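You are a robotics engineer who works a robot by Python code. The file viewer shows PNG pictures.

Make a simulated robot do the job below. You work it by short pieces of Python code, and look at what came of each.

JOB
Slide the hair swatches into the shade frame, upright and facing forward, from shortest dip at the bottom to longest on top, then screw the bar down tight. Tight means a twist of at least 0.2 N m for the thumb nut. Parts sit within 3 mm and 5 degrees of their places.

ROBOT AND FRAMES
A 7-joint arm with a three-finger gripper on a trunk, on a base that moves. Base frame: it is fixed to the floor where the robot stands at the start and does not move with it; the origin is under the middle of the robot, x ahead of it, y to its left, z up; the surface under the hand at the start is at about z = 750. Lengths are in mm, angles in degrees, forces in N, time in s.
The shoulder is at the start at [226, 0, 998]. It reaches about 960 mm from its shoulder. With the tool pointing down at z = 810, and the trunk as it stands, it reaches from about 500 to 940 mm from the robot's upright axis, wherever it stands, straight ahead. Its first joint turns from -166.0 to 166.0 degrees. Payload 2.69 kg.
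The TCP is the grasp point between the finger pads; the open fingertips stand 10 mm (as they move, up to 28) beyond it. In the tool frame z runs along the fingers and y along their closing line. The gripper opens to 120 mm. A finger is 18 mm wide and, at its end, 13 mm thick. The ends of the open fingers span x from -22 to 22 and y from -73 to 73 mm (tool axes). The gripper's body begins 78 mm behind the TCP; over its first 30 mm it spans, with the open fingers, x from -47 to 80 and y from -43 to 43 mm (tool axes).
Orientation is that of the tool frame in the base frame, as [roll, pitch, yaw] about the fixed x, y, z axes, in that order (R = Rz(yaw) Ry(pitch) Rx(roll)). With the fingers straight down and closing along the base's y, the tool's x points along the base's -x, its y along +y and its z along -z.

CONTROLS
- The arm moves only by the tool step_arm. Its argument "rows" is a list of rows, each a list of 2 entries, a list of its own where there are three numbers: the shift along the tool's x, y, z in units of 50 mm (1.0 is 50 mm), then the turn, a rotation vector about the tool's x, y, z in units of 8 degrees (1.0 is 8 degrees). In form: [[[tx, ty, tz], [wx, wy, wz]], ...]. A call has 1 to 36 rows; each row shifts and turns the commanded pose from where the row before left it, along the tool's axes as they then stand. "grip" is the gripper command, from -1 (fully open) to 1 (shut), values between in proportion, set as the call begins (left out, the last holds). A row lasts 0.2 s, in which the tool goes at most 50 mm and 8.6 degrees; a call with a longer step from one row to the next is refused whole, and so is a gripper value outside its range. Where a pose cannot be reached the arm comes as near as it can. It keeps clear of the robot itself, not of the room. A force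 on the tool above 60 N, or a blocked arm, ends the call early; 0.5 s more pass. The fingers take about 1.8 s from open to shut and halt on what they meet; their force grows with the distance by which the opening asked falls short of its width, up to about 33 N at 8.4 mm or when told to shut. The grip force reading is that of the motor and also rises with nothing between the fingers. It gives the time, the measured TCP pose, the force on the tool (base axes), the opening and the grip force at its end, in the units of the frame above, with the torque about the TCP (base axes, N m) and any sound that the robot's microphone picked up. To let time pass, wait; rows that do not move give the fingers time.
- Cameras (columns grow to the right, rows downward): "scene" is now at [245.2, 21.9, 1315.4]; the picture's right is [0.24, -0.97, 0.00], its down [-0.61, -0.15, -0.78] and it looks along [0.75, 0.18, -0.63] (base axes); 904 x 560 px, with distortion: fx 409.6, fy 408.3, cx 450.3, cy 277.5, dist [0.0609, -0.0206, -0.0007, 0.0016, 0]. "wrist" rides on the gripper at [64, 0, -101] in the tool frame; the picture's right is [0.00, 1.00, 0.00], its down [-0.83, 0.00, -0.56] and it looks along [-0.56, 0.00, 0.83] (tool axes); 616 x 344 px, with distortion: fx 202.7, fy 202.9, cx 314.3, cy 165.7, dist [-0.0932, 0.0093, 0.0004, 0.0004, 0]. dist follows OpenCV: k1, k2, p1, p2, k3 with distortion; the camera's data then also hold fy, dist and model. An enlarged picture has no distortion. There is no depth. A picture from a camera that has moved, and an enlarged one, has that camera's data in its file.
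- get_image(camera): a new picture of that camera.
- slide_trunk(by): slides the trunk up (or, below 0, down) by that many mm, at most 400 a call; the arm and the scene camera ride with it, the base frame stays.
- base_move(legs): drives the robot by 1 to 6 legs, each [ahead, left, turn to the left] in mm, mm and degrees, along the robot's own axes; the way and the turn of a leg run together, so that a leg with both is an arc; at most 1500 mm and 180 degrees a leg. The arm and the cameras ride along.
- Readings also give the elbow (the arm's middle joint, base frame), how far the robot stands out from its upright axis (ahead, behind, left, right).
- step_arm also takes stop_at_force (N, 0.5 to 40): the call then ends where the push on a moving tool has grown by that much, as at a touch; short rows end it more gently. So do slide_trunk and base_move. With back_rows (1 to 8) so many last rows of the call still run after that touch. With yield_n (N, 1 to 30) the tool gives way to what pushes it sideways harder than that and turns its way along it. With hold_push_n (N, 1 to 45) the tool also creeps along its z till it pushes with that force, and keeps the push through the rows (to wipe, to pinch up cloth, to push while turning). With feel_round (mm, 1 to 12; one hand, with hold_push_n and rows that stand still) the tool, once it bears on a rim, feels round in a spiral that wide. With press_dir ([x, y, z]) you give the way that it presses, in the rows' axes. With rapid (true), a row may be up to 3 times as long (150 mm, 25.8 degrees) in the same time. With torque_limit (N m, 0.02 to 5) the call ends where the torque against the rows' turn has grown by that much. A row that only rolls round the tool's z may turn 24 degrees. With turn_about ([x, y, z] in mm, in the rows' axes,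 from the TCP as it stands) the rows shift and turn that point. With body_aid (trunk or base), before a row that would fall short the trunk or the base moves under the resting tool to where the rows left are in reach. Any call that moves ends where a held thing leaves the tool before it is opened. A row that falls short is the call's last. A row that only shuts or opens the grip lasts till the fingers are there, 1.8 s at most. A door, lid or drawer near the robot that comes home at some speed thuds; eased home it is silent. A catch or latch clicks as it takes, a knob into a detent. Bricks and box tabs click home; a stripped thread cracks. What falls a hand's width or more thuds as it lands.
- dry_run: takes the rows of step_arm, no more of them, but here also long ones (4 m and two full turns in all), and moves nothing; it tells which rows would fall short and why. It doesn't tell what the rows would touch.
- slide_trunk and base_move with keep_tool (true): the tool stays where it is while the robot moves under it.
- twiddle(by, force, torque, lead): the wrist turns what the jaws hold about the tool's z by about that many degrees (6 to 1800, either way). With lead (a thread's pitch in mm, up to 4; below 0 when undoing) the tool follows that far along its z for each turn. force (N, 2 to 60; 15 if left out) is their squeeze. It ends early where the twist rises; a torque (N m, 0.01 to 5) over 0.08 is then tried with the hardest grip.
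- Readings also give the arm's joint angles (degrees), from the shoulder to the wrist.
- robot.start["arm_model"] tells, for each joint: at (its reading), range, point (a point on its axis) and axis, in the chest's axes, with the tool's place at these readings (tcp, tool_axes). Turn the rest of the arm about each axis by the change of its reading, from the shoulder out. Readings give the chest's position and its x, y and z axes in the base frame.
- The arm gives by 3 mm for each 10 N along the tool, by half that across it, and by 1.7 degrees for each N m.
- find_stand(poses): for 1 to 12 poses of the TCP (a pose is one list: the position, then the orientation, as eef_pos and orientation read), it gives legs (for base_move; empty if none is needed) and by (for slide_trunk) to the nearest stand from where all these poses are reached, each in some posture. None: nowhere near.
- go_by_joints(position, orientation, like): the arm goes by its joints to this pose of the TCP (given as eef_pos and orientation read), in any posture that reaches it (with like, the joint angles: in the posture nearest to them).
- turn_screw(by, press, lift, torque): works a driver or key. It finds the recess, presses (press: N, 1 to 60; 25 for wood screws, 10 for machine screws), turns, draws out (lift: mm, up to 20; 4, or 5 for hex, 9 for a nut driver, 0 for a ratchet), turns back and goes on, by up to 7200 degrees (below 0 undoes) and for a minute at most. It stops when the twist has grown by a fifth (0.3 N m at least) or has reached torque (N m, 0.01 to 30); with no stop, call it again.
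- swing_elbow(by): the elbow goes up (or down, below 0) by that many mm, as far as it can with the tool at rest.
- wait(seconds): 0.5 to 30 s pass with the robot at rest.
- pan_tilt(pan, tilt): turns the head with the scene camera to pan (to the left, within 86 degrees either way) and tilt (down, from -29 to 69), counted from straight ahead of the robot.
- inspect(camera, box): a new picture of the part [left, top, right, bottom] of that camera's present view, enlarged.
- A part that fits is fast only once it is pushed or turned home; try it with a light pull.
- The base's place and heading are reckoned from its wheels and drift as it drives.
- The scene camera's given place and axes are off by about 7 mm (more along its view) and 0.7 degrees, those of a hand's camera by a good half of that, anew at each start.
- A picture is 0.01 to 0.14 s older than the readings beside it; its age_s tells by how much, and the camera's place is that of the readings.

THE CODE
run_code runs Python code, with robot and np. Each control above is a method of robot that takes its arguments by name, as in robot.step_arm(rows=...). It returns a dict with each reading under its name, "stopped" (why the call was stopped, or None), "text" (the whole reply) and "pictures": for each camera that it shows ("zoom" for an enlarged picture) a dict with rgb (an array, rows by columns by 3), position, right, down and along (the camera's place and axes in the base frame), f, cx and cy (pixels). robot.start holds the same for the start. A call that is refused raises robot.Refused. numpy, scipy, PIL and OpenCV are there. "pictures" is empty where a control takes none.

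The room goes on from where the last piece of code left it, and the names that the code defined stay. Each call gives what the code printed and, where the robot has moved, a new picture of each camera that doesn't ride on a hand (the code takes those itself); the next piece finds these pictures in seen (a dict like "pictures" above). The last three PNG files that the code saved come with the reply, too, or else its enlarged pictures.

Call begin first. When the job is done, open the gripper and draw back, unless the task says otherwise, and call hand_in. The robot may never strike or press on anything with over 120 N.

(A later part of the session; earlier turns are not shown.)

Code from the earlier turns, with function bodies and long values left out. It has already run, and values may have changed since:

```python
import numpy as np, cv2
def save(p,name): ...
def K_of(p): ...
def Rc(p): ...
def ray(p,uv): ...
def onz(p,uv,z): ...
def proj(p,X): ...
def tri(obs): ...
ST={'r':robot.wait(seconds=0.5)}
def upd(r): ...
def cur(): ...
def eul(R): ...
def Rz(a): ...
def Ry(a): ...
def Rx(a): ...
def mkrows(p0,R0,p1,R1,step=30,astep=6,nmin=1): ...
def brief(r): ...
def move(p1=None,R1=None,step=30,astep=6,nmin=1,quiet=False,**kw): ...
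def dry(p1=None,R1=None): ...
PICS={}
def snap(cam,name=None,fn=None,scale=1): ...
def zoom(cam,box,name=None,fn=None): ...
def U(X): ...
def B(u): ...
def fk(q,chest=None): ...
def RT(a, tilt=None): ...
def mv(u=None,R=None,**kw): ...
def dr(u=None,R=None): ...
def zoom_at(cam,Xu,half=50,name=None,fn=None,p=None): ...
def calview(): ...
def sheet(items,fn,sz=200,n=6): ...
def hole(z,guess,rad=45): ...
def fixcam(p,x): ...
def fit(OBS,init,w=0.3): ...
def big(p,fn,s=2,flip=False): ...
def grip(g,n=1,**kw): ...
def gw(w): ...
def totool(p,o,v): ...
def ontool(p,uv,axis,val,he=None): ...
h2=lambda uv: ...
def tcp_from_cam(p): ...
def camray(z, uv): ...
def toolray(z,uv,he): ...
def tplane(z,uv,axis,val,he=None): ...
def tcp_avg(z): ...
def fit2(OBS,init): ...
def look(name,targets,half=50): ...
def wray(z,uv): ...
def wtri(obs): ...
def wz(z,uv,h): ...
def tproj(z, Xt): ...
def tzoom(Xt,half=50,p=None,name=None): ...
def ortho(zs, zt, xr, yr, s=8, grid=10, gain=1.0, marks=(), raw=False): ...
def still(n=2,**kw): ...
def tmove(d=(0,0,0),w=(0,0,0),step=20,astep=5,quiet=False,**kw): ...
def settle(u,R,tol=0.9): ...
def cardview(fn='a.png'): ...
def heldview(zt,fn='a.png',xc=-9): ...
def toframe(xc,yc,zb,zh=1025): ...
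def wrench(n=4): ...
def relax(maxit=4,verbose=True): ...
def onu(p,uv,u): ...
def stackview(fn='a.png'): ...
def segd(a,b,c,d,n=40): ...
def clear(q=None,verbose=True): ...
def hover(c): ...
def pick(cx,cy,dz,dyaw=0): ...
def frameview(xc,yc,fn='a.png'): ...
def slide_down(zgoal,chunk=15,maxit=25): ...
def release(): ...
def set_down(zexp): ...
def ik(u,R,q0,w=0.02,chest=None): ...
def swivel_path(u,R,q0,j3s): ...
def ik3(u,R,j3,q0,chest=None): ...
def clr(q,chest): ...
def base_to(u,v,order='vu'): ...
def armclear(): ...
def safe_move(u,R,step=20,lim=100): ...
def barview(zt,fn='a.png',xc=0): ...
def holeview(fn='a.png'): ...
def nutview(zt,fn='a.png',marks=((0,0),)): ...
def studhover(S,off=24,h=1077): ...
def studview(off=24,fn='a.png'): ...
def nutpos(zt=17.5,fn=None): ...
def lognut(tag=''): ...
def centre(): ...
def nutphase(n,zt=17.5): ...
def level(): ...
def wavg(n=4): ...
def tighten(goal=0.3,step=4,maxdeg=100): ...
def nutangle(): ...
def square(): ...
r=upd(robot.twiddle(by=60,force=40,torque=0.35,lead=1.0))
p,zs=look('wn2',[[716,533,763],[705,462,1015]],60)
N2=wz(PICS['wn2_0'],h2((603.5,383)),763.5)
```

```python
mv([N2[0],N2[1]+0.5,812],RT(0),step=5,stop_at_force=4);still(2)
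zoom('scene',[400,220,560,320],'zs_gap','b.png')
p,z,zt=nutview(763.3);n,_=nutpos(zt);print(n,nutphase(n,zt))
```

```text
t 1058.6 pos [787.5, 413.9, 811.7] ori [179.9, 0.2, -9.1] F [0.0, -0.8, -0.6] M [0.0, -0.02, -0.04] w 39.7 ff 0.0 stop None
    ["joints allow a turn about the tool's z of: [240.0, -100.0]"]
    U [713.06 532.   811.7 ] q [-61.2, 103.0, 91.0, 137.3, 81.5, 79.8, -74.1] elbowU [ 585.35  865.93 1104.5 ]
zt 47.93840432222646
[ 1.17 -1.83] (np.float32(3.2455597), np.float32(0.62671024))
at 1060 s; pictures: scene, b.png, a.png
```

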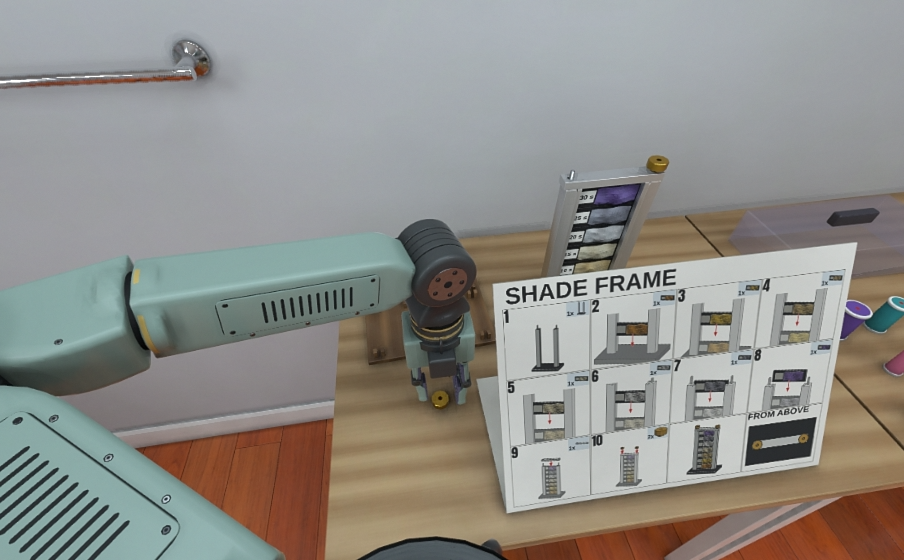

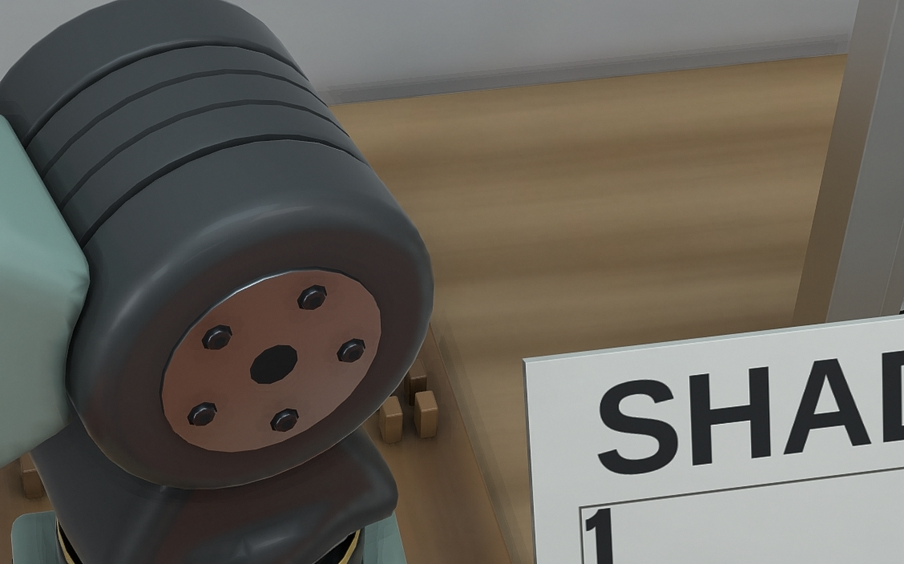

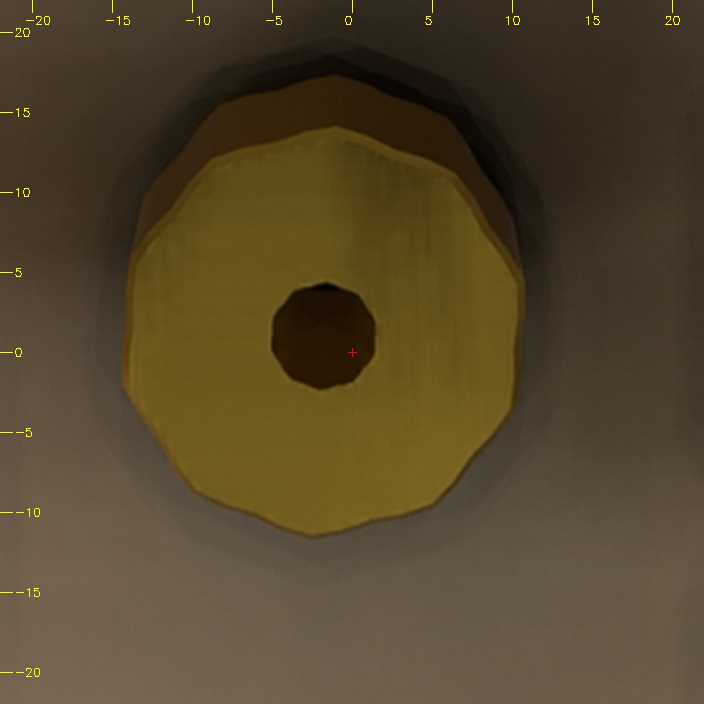

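```python
tmove([1.1,-1.8,0],[0,0,3.2],quiet=True,grip=gw(36))
dz=(cur()[0][2]+763.3+zt)/2-779.8;print(dz)
r=tmove([0,0,dz],step=5,stop_at_force=3)
zoom('scene',[400,220,560,340],'zs_gap','b.png')
n,_=nutpos(17);print(n)
if abs(n[0])>0.7: tmove([n[0],n[1],0],quiet=True)
r=grip(gw(27));r=grip(gw(21));r=grip(1);r=still(3);brief(r)
r=tmove([0,-3,-30],step=6,stop_at_force=5)
p,z,zt=nutview(17.5);NH,_=nutpos();print(NH)
```

```text
30.86920216111332
t 1062.2 pos [790.5, 414.6, 780.7] ori [179.8, 0.2, -12.2] F [0.5, -0.1, -0.1] M [0.0, -0.01, -0.01] w 35.5 ff 0.1 stop None
    ["joints allow a turn about the tool's z of: [240.0, -100.0]"]
    U [715.91 533.16 780.7 ]
[-0.25  0.42]
t 1064.9 pos [790.4, 414.6, 780.8] ori [179.8, 0.2, -12.2] F [-1.2, 0.0, -0.3] M [-0.06, -0.04, 0.0] w 24.8 ff 31.1 stop None
    ['mean force: [-0.01, 0.33, 0.34]', "joints allow a turn about the tool's z of: [240.0, -100.0]"]
t 1066.5 pos [789.6, 417.7, 812.6] ori [179.8, 0.2, -12.4] F [0.2, 0.0, -0.4] M [0.01, 0.02, 0.01] w 24.8 ff 31.5 stop None
    ["joints allow a turn about the tool's z of: [240.0, -100.0]"]
    U [714.54 536.08 812.6 ]
zt 17.5
[-0.5   0.08]
at 1067 s; pictures: scene, b.png, a.png
```

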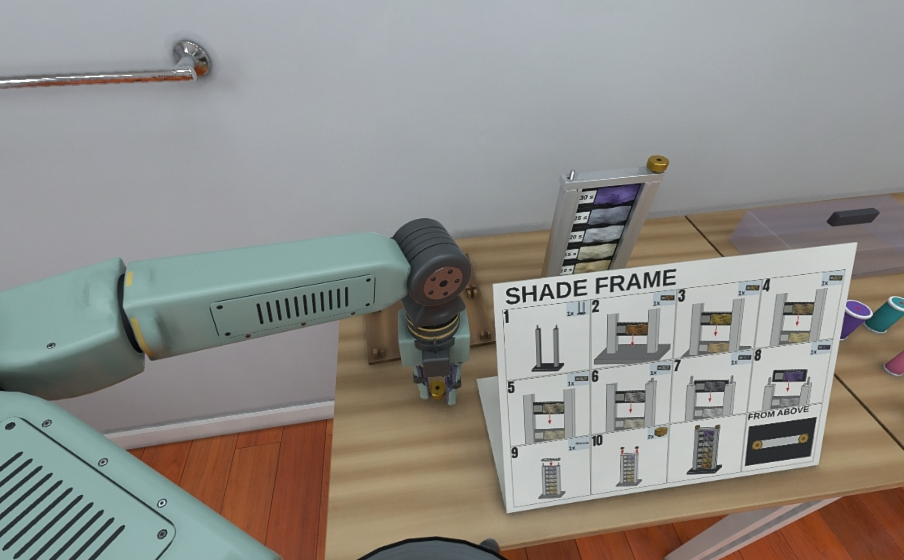

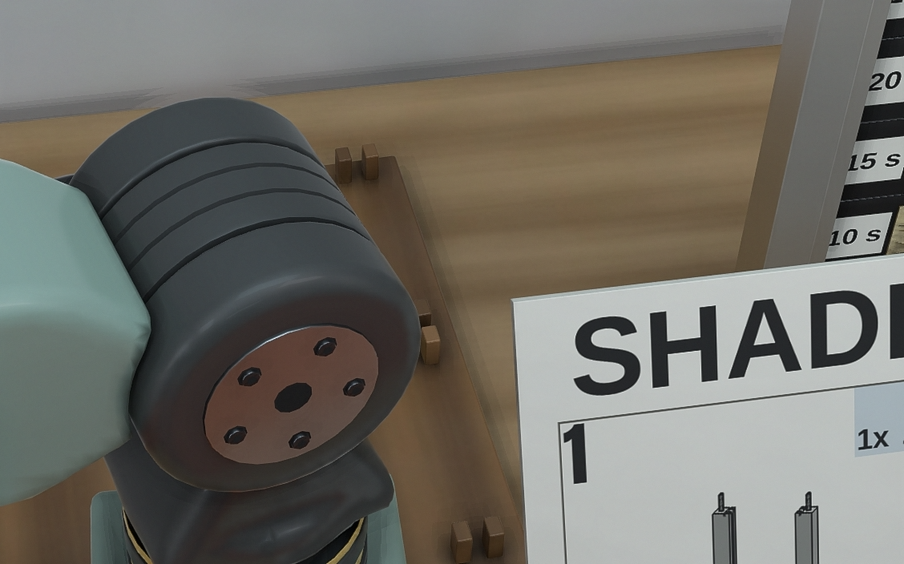

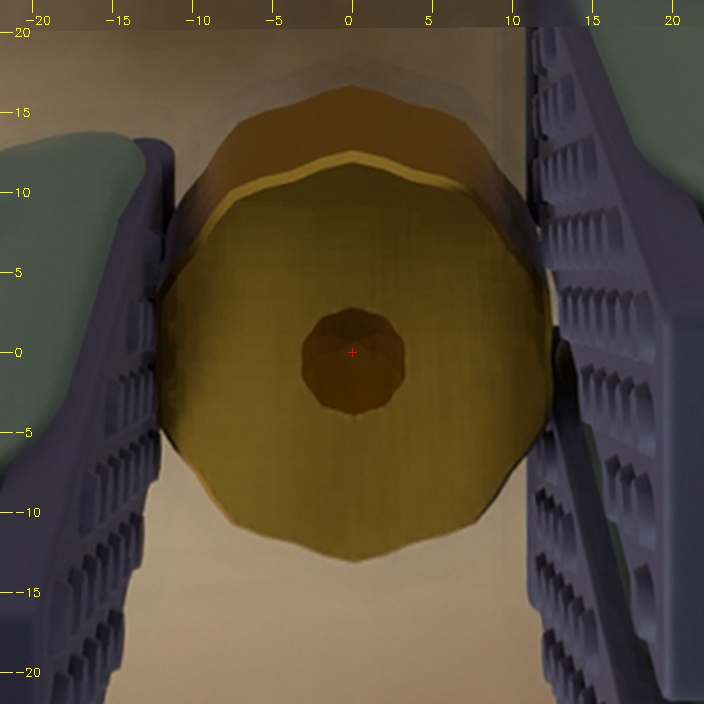

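```python
mv([716,570,815],RT(0),step=8,quiet=True,stop_at_force=5)
mv([730,575,1000],RT(0),step=20,quiet=True);clear()
mv([790,560,1098],RT(20),step=20,quiet=True)
upd(robot.pan_tilt(pan=-25,tilt=30))
mv([860,420,1098],RT(70),step=20,quiet=True)
RN=RT(75)
p,z,zt=studhover(np.array([869.5,328.5]))
zoom('scene',[420,255,510,315],None,'b.png')
```

```text
axis distances [(('hand', 'sheet top'), 134), (('hand', 'sheet left'), 134), (('fore', 'sheet top'), 250), (('fore', 'sheet left'), 250)] elbow [ 524.36  867.66 1181.74]
every row is in reach
settled [ 862.04  303.49 1078.2 ] [-179.7, 0.0, 66.3] q [-12.4, 119.7, 81.9, 74.4, 62.5, 104.8, -142.3]
zt 37.07483839409292
at 1083 s; pictures: scene, a.png, b.png
```

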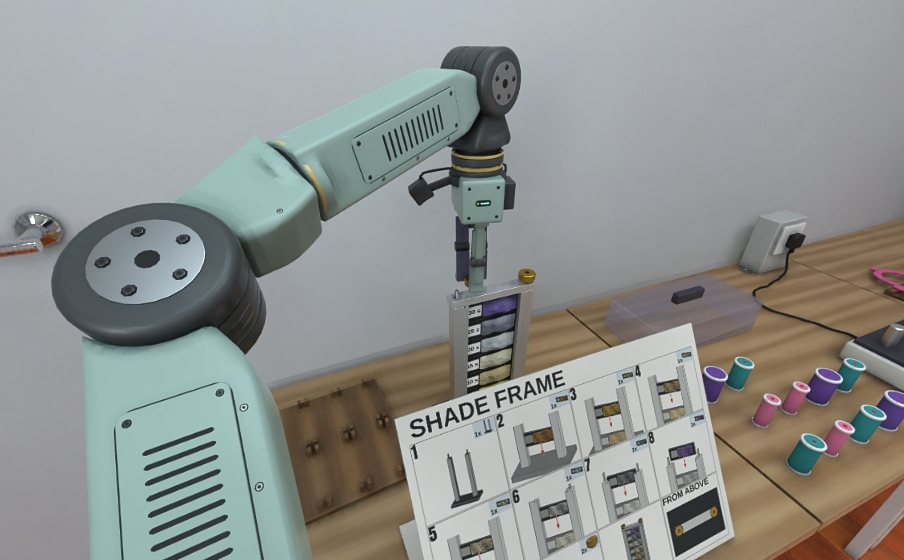

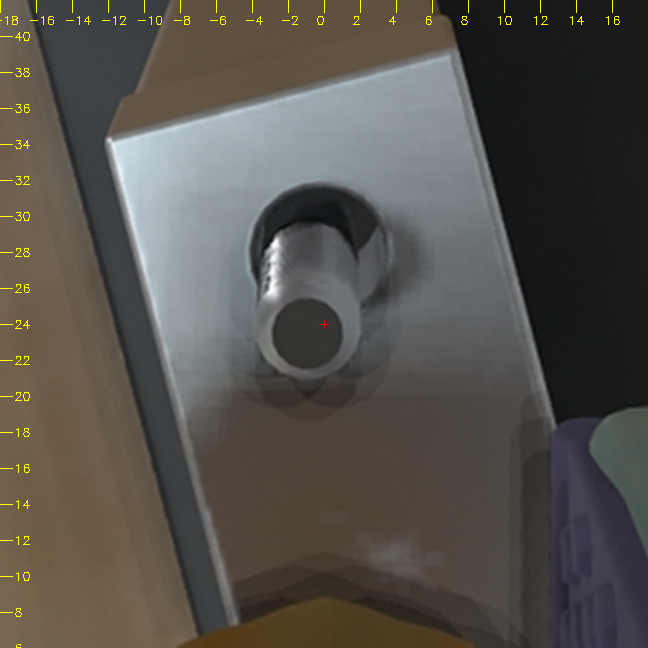

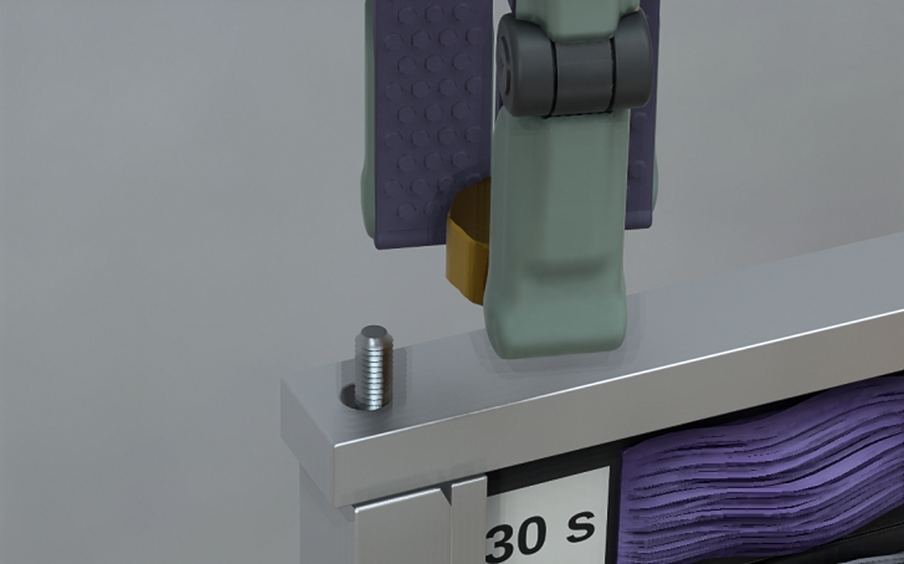

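```python
tmove([23.5,-1.0,0],step=8)
r=tmove([0,0,15],step=1.5,stop_at_force=3);F,M=wrench();print(F,M,cur()[0][2])
relax()
r=tmove([0,0,5],step=1,stop_at_force=4,quiet=True);print(cur()[0][2],bool(r['stopped']))
relax()
zoom('scene',[420,255,510,315],None,'b.png')
nutview(17.5,'c.png');
```

```text
t 1083.8 pos [905.6, 187.6, 1077.6] ori [-179.7, 0.1, 66.3] F [0.4, 0.0, -1.1] M [0.02, 0.02, -0.02] w 24.8 ff 31.5 stop None
    ["joints allow a turn about the tool's z of: [310.0, -30.0]"]
    U [ 865.1   326.96 1077.6 ]
t 1085.1 pos [906.9, 187.2, 1074.0] ori [-179.7, 0.0, 66.3] F [1.4, -0.5, 0.2] M [0.01, -0.02, 0.02] w 24.8 ff 30.7 stop stopped in row 4: the force on the tool changed by as much as was asked; the commanded pose now lies on the row's line, as far along as the tool got
    ["joints allow a turn about the tool's z of: [310.0, -30.0]", "stopped in row 4: the force on the tool changed by as much as was asked; the commanded pose now lies on the row's line, as far along as the tool got"]
    U [ 866.45  326.77 1074.  ]
[0.17 0.3  0.15] [-0.01  0.   -0.  ] 1074.0
   z 1074.1 F [0.51 0.28 0.16] M [-0.01  0.05  0.02]
1072.4 True
   z 1072.5 F [0.66 0.04 0.66] M [ 0.01  0.04 -0.01]
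   z 1072.3 F [1.95 2.4  0.31] M [-0.11  0.06 -0.01]
   z 1072.7 F [2.49 0.46 0.39] M [0.04 0.1  0.01]
   z 1072.6 F [0.22 0.2  0.6 ] M [-0.02 -0.   -0.  ]
zt 17.5
at 1094 s; pictures: scene, b.png, c.png
```

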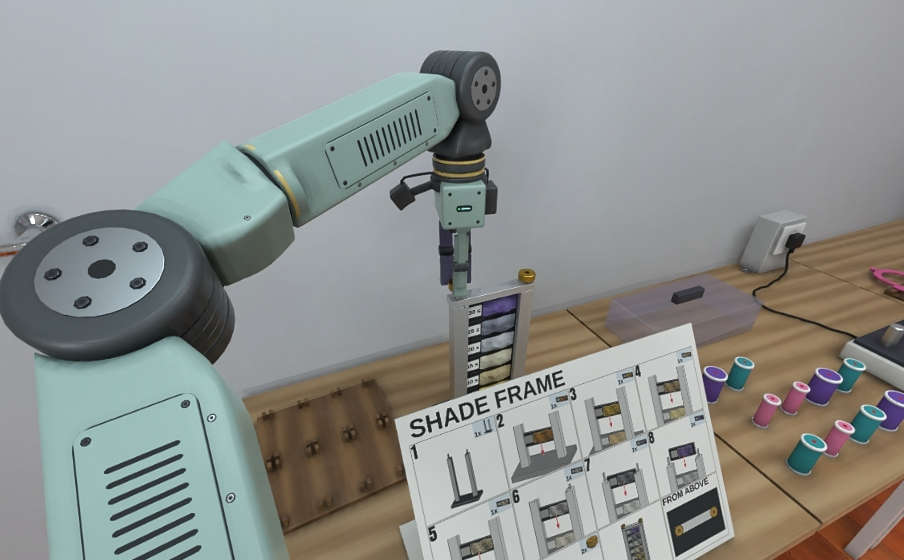

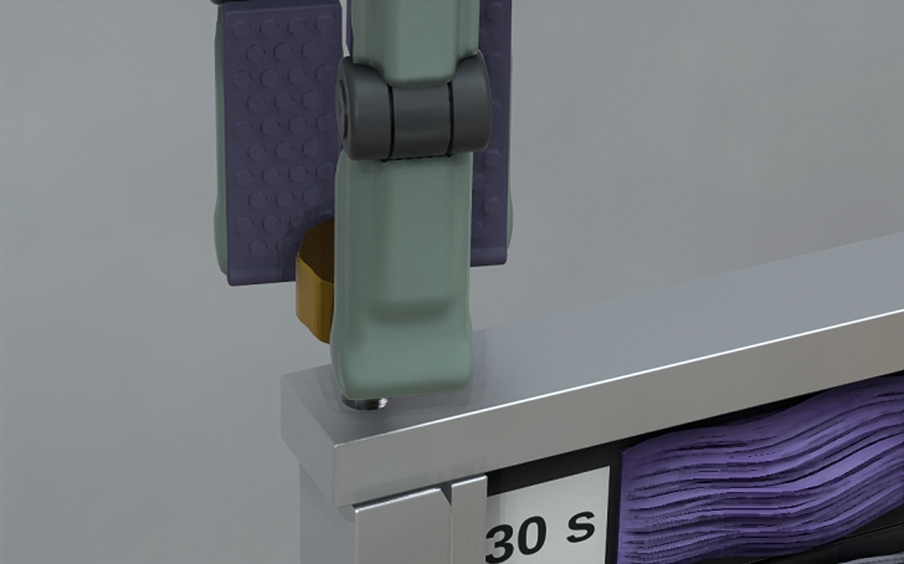

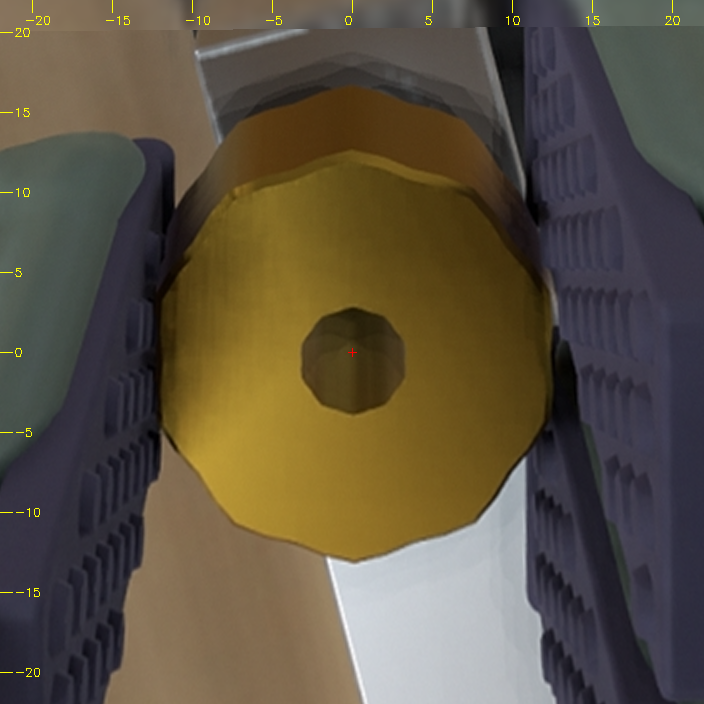

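```python
for i in range(6):
    z0=cur()[0][2]
    r=tmove([0,0,3],step=1,stop_at_force=3,quiet=True);F,M=wrench();print(cur()[0][2],bool(r['stopped']),r['contact_force'],F)
    relax(3,verbose=False)
    if r['stopped'] and cur()[0][2]<1067.5:break
zoom('scene',[420,255,510,315],None,'b.png')
nutview(17.5,'c.png');
```

```text
1070.6 False [-0.8, 0.2, -0.1] [ 0.01 -0.18  0.59]
1066.1 False [0.6, -0.4, -0.2] [-0.01 -0.51  0.53]
1066.6 True [-0.3, -0.2, -0.3] [0.26 0.2  0.08]
zt 17.5
at 1105 s; pictures: scene, b.png, c.png
```

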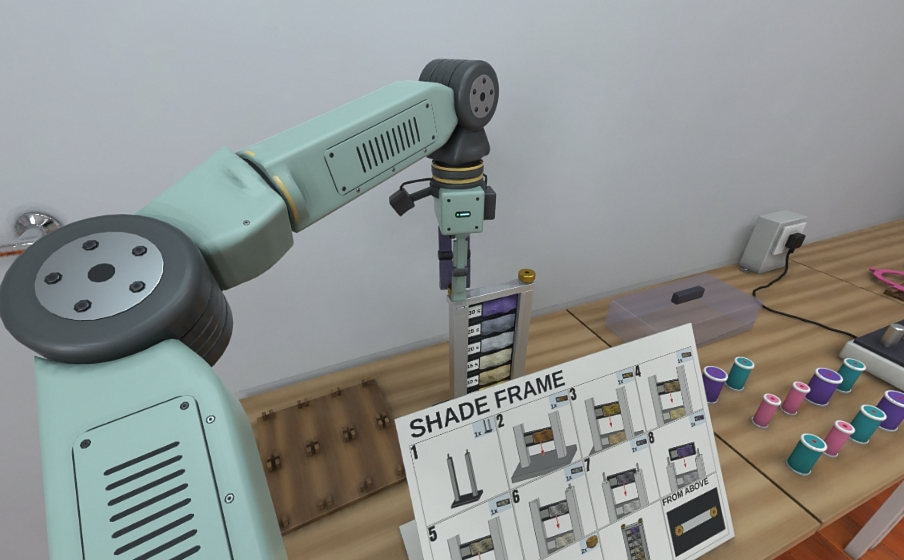

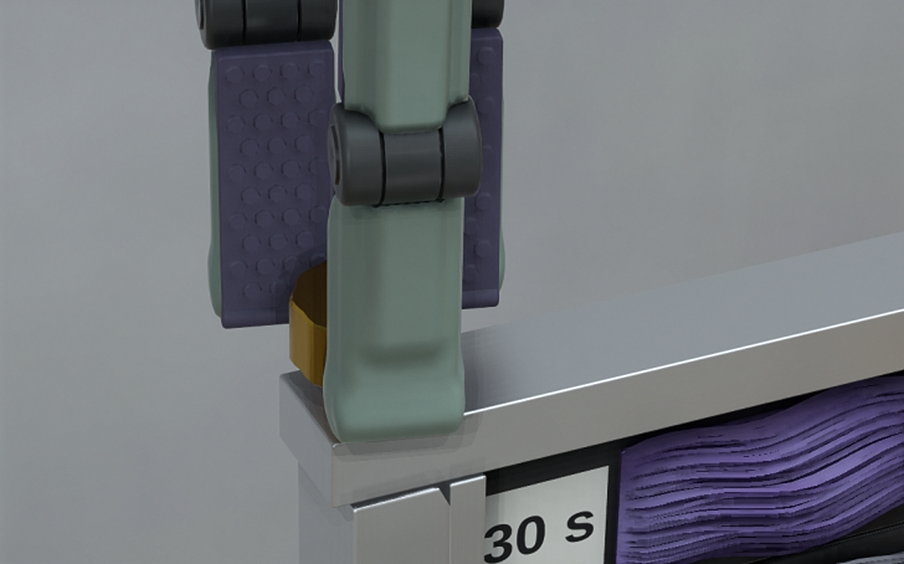

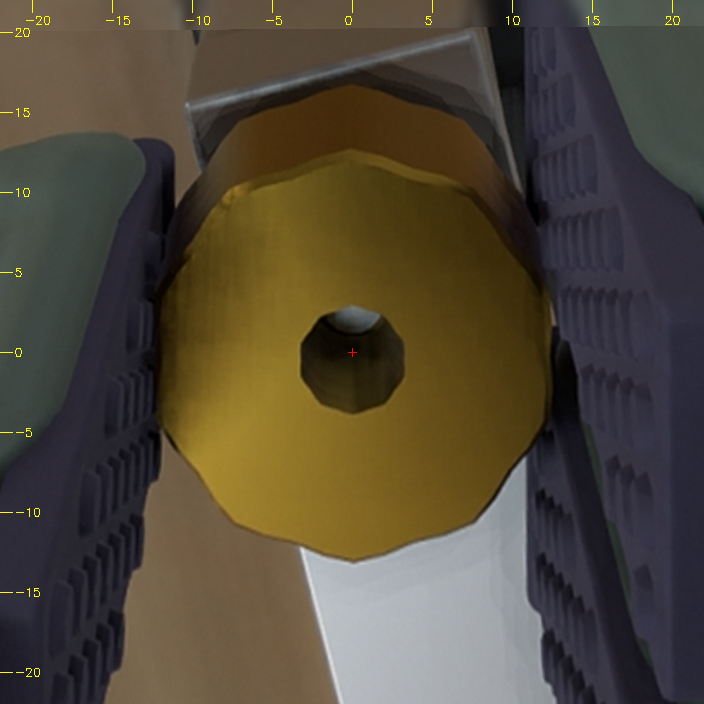

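```python
for i in range(6):
    r=upd(robot.step_arm(rows=[[[0,0,0],[0,0,1.0]]]*6,hold_push_n=3,torque_limit=0.15))
    F,M=wrench();print(48*(i+1),cur()[0][2],F,M,r['stopped'],ST['r']['joint angles'][6])
    if r['stopped']:break
    if np.hypot(F[0],F[1])>1.5: relax(2,verbose=False)
F,M=relax(3)
tmove([0,0,F[2]*0.25],quiet=True);F,M=wrench();print(F)
r=tmove([0,0,-1.2],step=0.6,quiet=True);F,M=wrench();print('pull',F)
r=tmove([0,0,1.2],step=0.6,quiet=True);F,M=relax(maxit=3)
zoom('scene',[420,255,510,315],None,'b.png')
nutview(17.5,'c.png');
```

```text
48 1066.4 [ 0.71  0.06 -2.82] [ 0.02 -0.03  0.  ] None -95.2
96 1066.3 [ 0.08 -0.26  0.07] [-0.05 -0.01  0.03] None -48.2
144 1066.2 [ 0.4  -0.33 -3.21] [-0.06 -0.02 -0.01] None -1.0
192 1065.7 [-2.48 -0.48 -2.3 ] [ 0.24 -0.06 -0.01] None 46.1
240 1065.5 [-0.23  0.05  0.08] [0.02 0.03 0.  ] None 94.1
288 1065.4 [-0.96 -0.65 -2.75] [-0.1   0.05 -0.01] None 142.3
   z 1065.4 F [-1.2  -0.49 -2.77] M [-0.07 -0.02 -0.  ]
   z 1065.4 F [-1.49 -2.73 -3.38] M [-0.05  0.    0.  ]
   z 1065.4 F [-0.53 -0.34 -3.05] M [-0.08  0.   -0.01]
[-4.07  0.16 -4.  ]
pull [ 0.1   2.44 -0.42]
   z 1065.4 F [-0.57  1.22 -2.48] M [-0.13  0.01 -0.02]
   z 1065.4 F [ 2.64  0.02 -1.91] M [-0.12  0.03  0.04]
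   z 1065.4 F [-0.12  0.46 -2.53] M [ 0.09 -0.04  0.03]
zt 17.5
at 1134 s; pictures: scene, b.png, c.png
```

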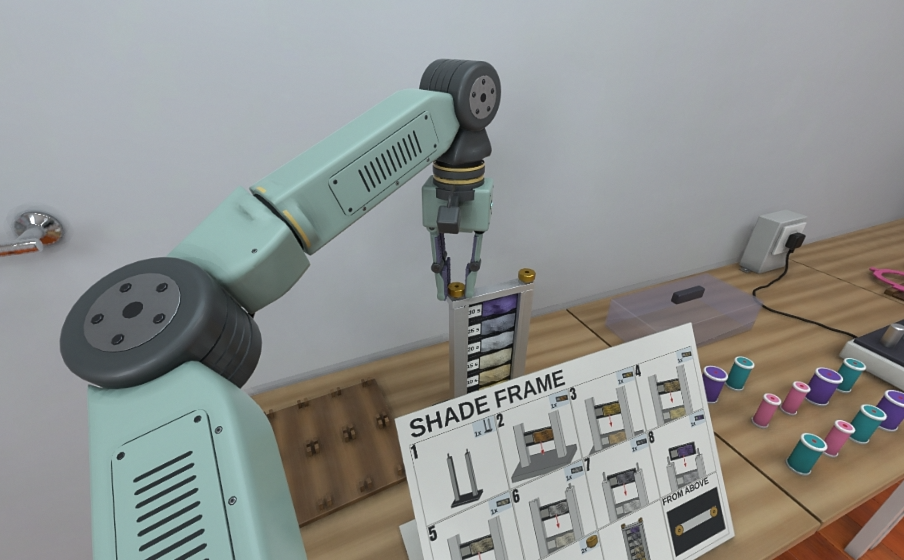

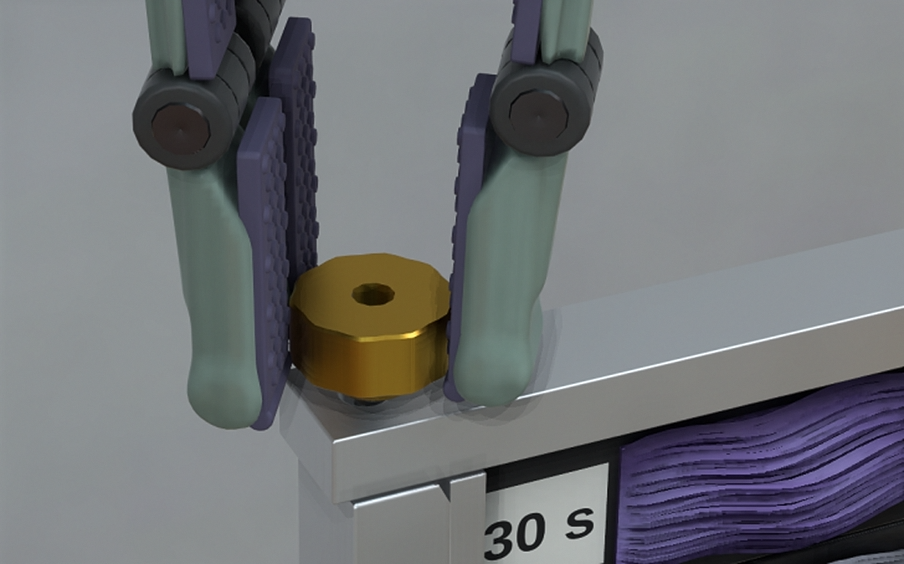

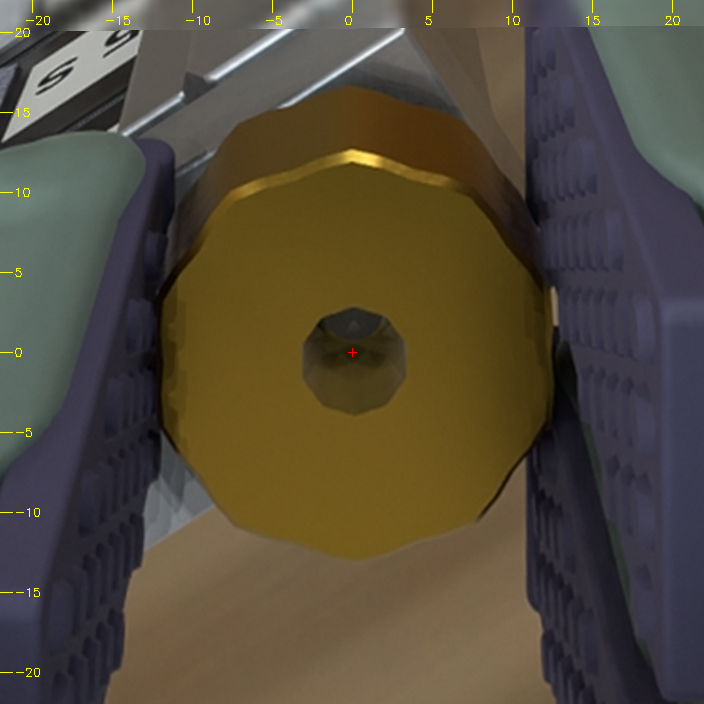

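```python
r=tmove([0,0,-2.0],step=0.6,quiet=True);F,M=wrench();print('pull',F,cur()[0][2])
r=tmove([0,0,1.0],step=0.6,quiet=True);F2,M=wrench();print(F2)
if F[2]>1.5:
    grip(gw(40));still(2)
    tmove([0,0,0],[0,0,-144],astep=8,quiet=True);level();centre();print(cur()[0][2])
    for k in range(4):
        centre()
        r=upd(robot.twiddle(by=360,force=15,torque=0.07,lead=1.0));brief(r)
        if r['stopped'] or r.get('fingers rolled',0)<355:break
    lognut()
zoom('scene',[420,255,510,315],None,'b.png')
nutview(17.5,'c.png');
```

```text
pull [ 1.34 -0.79  5.6 ] 1065.4
[-0.01 -2.36  0.66]
  c j [-17.1, 117.8, 79.8, 78.8, 64.1, 103.8, 2.1] nut tool [0.33 0.08] score 0.24 nut-tcp world [ 0.04 -0.34] tcp [ 867.78  328.6  1065.4 ] ori [-179.7, -0.3, -77.8]
1065.4
  c j [-17.1, 117.8, 79.8, 78.8, 64.1, 103.8, 2.1] nut tool [0.42 0.  ] score 0.24 nut-tcp world [ 0.15 -0.39] tcp [ 867.76  328.7  1065.4 ] ori [-179.7, -0.3, -77.8]
t 1171.2 pos [907.9, 188.2, 1063.2] ori [-179.4, -0.2, -77.7] F [0.3, -0.7, -0.5] M [-0.01, -0.02, -0.02] w 37.6 ff 0.0 stop None
    ['mean force: [-0.15, 0.09, -0.02]', 'fingers rolled: 360.0', 'strokes: 4']
  c j [-16.9, 118.0, 80.2, 78.9, 64.2, 103.6, 2.0] nut tool [-1.  0.] score 0.21 nut-tcp world [-0.36  0.93] tcp [ 867.28  327.91 1063.2 ] ori [-179.4, -0.2, -77.7]
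  c j [-17.0, 118.0, 80.1, 79.1, 64.1, 103.5, 1.8] nut tool [-0.25 -0.75] score 0.20 nut-tcp world [0.61 0.51] tcp [ 866.52  328.9  1064.2 ] ori [-179.4, -0.2, -77.7]
  c j [-16.9, 118.0, 80.2, 78.9, 64.2, 103.6, 2.0] nut tool [-1.08  0.  ] score 0.21 nut-tcp world [-0.39  1.01] tcp [ 866.97  328.57 1064.1 ] ori [-179.5, -0.2, -77.7]
t 1200.5 pos [907.7, 189.1, 1063.8] ori [-179.4, -0.1, -78.0] F [-0.3, 0.5, 0.0] M [0.03, 0.01, -0.04] w 38.0 ff 0.0 stop None
    ['mean force: [0.02, -0.19, 0.11]', 'fingers rolled: 360.0', 'strokes: 4']
  c j [-17.0, 118.0, 80.2, 79.1, 64.2, 103.5, 2.2] nut tool [-0.08 -0.17] score 0.20 nut-tcp world [0.13 0.14] tcp [ 866.94  328.77 1063.8 ] ori [-179.4, -0.1, -78.0]
t 1228.4 pos [907.9, 189.3, 1062.5] ori [-179.3, -0.5, -78.0] F [0.3, -0.5, 0.7] M [-0.03, 0.0, 0.03] w 38.0 ff 0.1 stop None
    ['mean force: [0.05, 0.18, 0.13]', 'fingers rolled: 360.0', 'strokes: 4']
  c j [-17.5, 119.9, 82.4, 79.4, 62.0, 101.4, 3.0] nut tool [-0.25 -0.08] score 0.21 nut-tcp world [-0.01  0.26] tcp [ 867.11  329.   1062.5 ] ori [-179.3, -0.5, -78.0]
t 1241.7 pos [908.0, 188.9, 1062.2] ori [-179.7, 0.7, -159.2] F [-0.4, 0.4, 0.3] M [-0.03, 0.04, -0.02] w 37.5 ff 0.1 stop the twist at the wrist rose to the torque asked for
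    ['mean force: [0.17, 0.03, -0.12]', 'fingers rolled: 63.0', 'strokes: 3', 'stopped: the twist at the wrist rose to the torque asked for']
 j [-15.6, 112.4, 74.0, 79.3, 70.6, 108.5, 80.9] nut tool [-0.92 -0.08] score 0.25 nut-tcp world [0.84 0.38] tcp [ 867.27  328.62 1062.1 ] ori [-179.7, 0.7, -159.2]
zt 17.5
at 1243 s; pictures: scene, b.png, c.png
```

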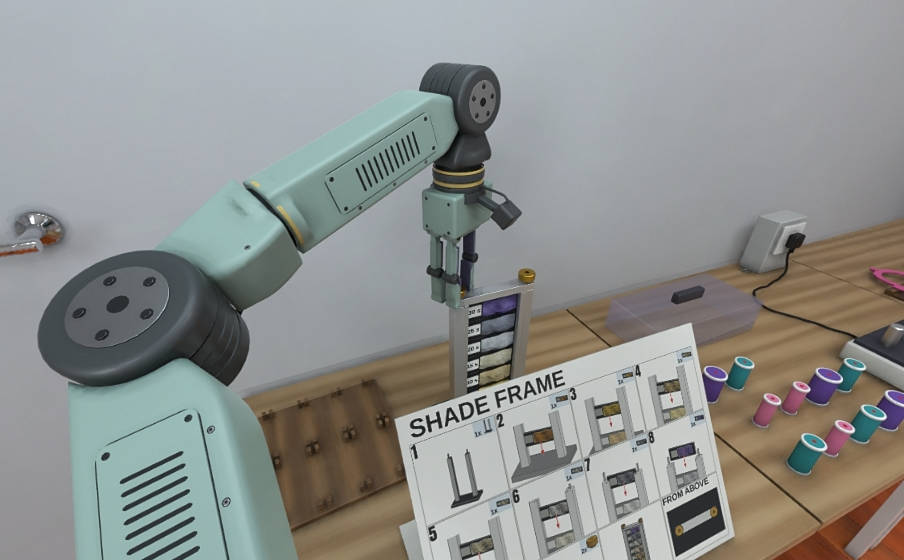

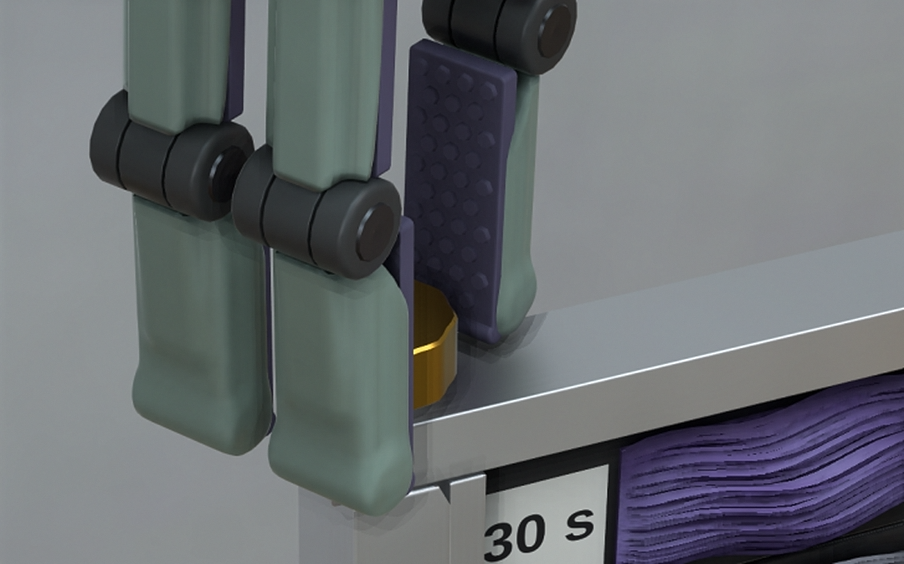

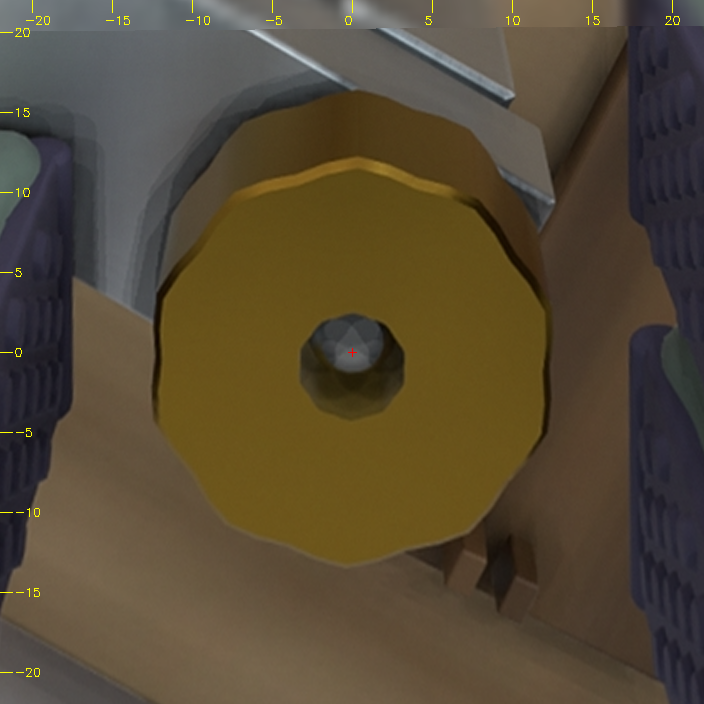

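```python
tmove([0,0,1.3],[0,0,-72],astep=8,quiet=True)
for k in range(4):
    square();a0=nutangle()
    r=upd(robot.twiddle(by=90,force=40,torque=0.35,lead=1.0));brief(r)
    centre();a1=nutangle();print('nut turned (mod 36)',(a0-a1+6)%36-6,'z',cur()[0][2])
    if r['stopped'] and k>=1 and abs((a0-a1+6)%36-6)<6:break
    if 'heard' in r['text']:break
zoom('scene',[420,255,560,335],None,'b.png')
nutview(17.5,'c.png');
```

```text
c j [-16.6, 118.2, 81.1, 78.2, 63.0, 103.4, 12.3] nut tool [-1.25  0.  ] score 0.22 nut-tcp world [-0.25  1.22] tcp [ 868.65  328.84 1060.8 ] ori [179.5, -0.1, -87.5]
  c j [-16.8, 118.2, 81.1, 78.5, 63.0, 103.4, 12.1] nut tool [-0.75 -0.83] score 0.22 nut-tcp world [0.67 0.9 ] tcp [ 868.2   327.85 1061.6 ] ori [179.6, -0.1, -87.5]
  c j [-17.0, 118.1, 81.1, 78.6, 63.0, 103.3, 12.2] nut tool [-0.42 -0.17] score 0.22 nut-tcp world [0.08 0.44] tcp [ 867.43  328.24 1060.1 ] ori [179.5, -0.1, -87.5]
  c j [-16.9, 118.0, 81.0, 78.6, 63.1, 103.4, 13.0] nut tool [-0.33 -0.25] score 0.22 nut-tcp world [0.18 0.37] tcp [ 867.43  328.24 1060.1 ] ori [179.5, 0.1, -88.3]
t 1258.3 pos [909.7, 188.1, 1059.1] ori [180.0, -0.2, -178.0] F [0.2, -0.7, 0.2] M [0.01, -0.02, 0.0] w 37.5 ff 0.0 stop None
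    ['mean force: [-0.01, -0.27, 0.1]', 'fingers rolled: 90.0', 'strokes: 2']
  c j [-14.8, 110.4, 72.2, 78.5, 72.2, 110.5, 99.6] nut tool [-0.5 -0.5] score 0.25 nut-tcp world [ 0.59 -0.4 ] tcp [ 869.07  328.09 1059.1 ] ori [180.0, -0.2, -178.0]
  c j [-14.7, 110.4, 72.3, 78.2, 72.3, 110.5, 99.8] nut tool [0.33 0.08] score 0.25 nut-tcp world [-0.34  0.02] tcp [ 869.93  328.43 1061.6 ] ori [180.0, 0.0, -178.1]
nut turned (mod 36) 13.26186828613281 z 1061.6
  c j [-14.7, 110.4, 72.3, 78.2, 72.3, 110.5, 99.8] nut tool [0.33 0.  ] score 0.25 nut-tcp world [-0.33 -0.06] tcp [ 869.93  328.43 1061.6 ] ori [180.0, 0.0, -178.1]
  c j [-14.7, 110.7, 72.6, 78.2, 71.9, 110.3, 95.5] nut tool [-0.08  1.  ] score 0.25 nut-tcp world [-0.18  0.99] tcp [ 869.45  327.65 1060.3 ] ori [179.9, -0.2, -173.8]
  c j [-14.8, 110.7, 72.6, 78.2, 71.9, 110.3, 95.6] nut tool [0.5  0.17] score 0.25 nut-tcp world [-0.53  0.03] tcp [ 869.43  329.06 1060.3 ] ori [179.9, -0.2, -173.8]
t 1277.4 pos [907.7, 188.5, 1059.5] ori [179.8, -0.4, -154.6] F [0.3, 0.3, -0.6] M [-0.03, -0.02, -0.01] w 37.3 ff 0.1 stop the twist at the wrist rose to the torque asked for
    ['mean force: [0.0, -0.25, 0.07]', 'fingers rolled: 33.0', 'strokes: 2', 'stopped: the twist at the wrist rose to the torque asked for']
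  c j [-15.3, 112.0, 74.2, 78.4, 70.0, 108.9, 76.9] nut tool [-1.5  0. ] score 0.25 nut-tcp world [1.24 0.85] tcp [ 867.04  328.17 1059.5 ] ori [179.8, -0.4, -154.6]
  c j [-15.5, 112.0, 74.1, 78.4, 70.0, 108.9, 77.0] nut tool [-0.58 -0.67] score 0.25 nut-tcp world [ 0.86 -0.22] tcp [ 869.    329.19 1059.9 ] ori [179.8, -0.4, -154.6]
  c j [-15.3, 112.0, 74.2, 78.1, 70.1, 108.9, 77.2] nut tool [0.   0.33] score 0.25 nut-tcp world [-0.19  0.28] tcp [ 869.9   328.63 1059.9 ] ori [179.9, -0.5, -154.6]
nut turned (mod 36) 16.050885009765608 z 1059.9
  c j [-15.2, 112.1, 74.4, 78.1, 70.3, 109.0, 77.2] nut tool [0.08 0.58] score 0.25 nut-tcp world [-0.4   0.43] tcp [ 870.79  328.77 1059.6 ] ori [179.8, -0.1, -154.7]
  c j [-15.2, 112.2, 74.5, 78.2, 70.1, 108.9, 75.9] nut tool [0.08 0.58] score 0.25 nut-tcp world [-0.41  0.43] tcp [ 870.77  328.87 1059.6 ] ori [179.8, -0.1, -153.4]
t 1296.0 pos [908.0, 187.9, 1060.6] ori [179.9, -0.2, 171.2] F [-0.1, 0.4, 0.9] M [0.03, 0.0, 0.01] w 37.6 ff 0.0 stop the twist at the wrist rose to the torque asked for
    ['mean force: [-0.31, 0.11, 0.11]', 'fingers rolled: 17.0', 'strokes: 2', 'stopped: the twist at the wrist rose to the torque asked for']
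  c j [-14.5, 109.7, 71.4, 78.6, 72.9, 111.3, 110.0] nut tool [-1.92  0.08] score 0.25 nut-tcp world [1.92 0.09] tcp [ 867.43  327.63 1060.6 ] ori [179.9, -0.2, 171.2]
  c j [-14.4, 109.7, 71.5, 78.3, 73.0, 111.3, 110.2] nut tool [-1.   0.5] score 0.25 nut-tcp world [1.  0.5] tcp [ 869.03  327.07 1059.4 ] ori [179.9, -0.2, 171.2]
  c j [-14.4, 109.7, 71.5, 78.1, 73.1, 111.2, 110.5] nut tool [ 0.5  -0.25] score 0.25 nut-tcp world [-0.5  -0.25] tcp [ 869.23  329.03 1060.7 ] ori [-180.0, -0.2, 171.2]
nut turned (mod 36) 3.6499618530273494 z 1060.7
zt 17.5
at 1299 s; pictures: scene, b.png, c.png
```

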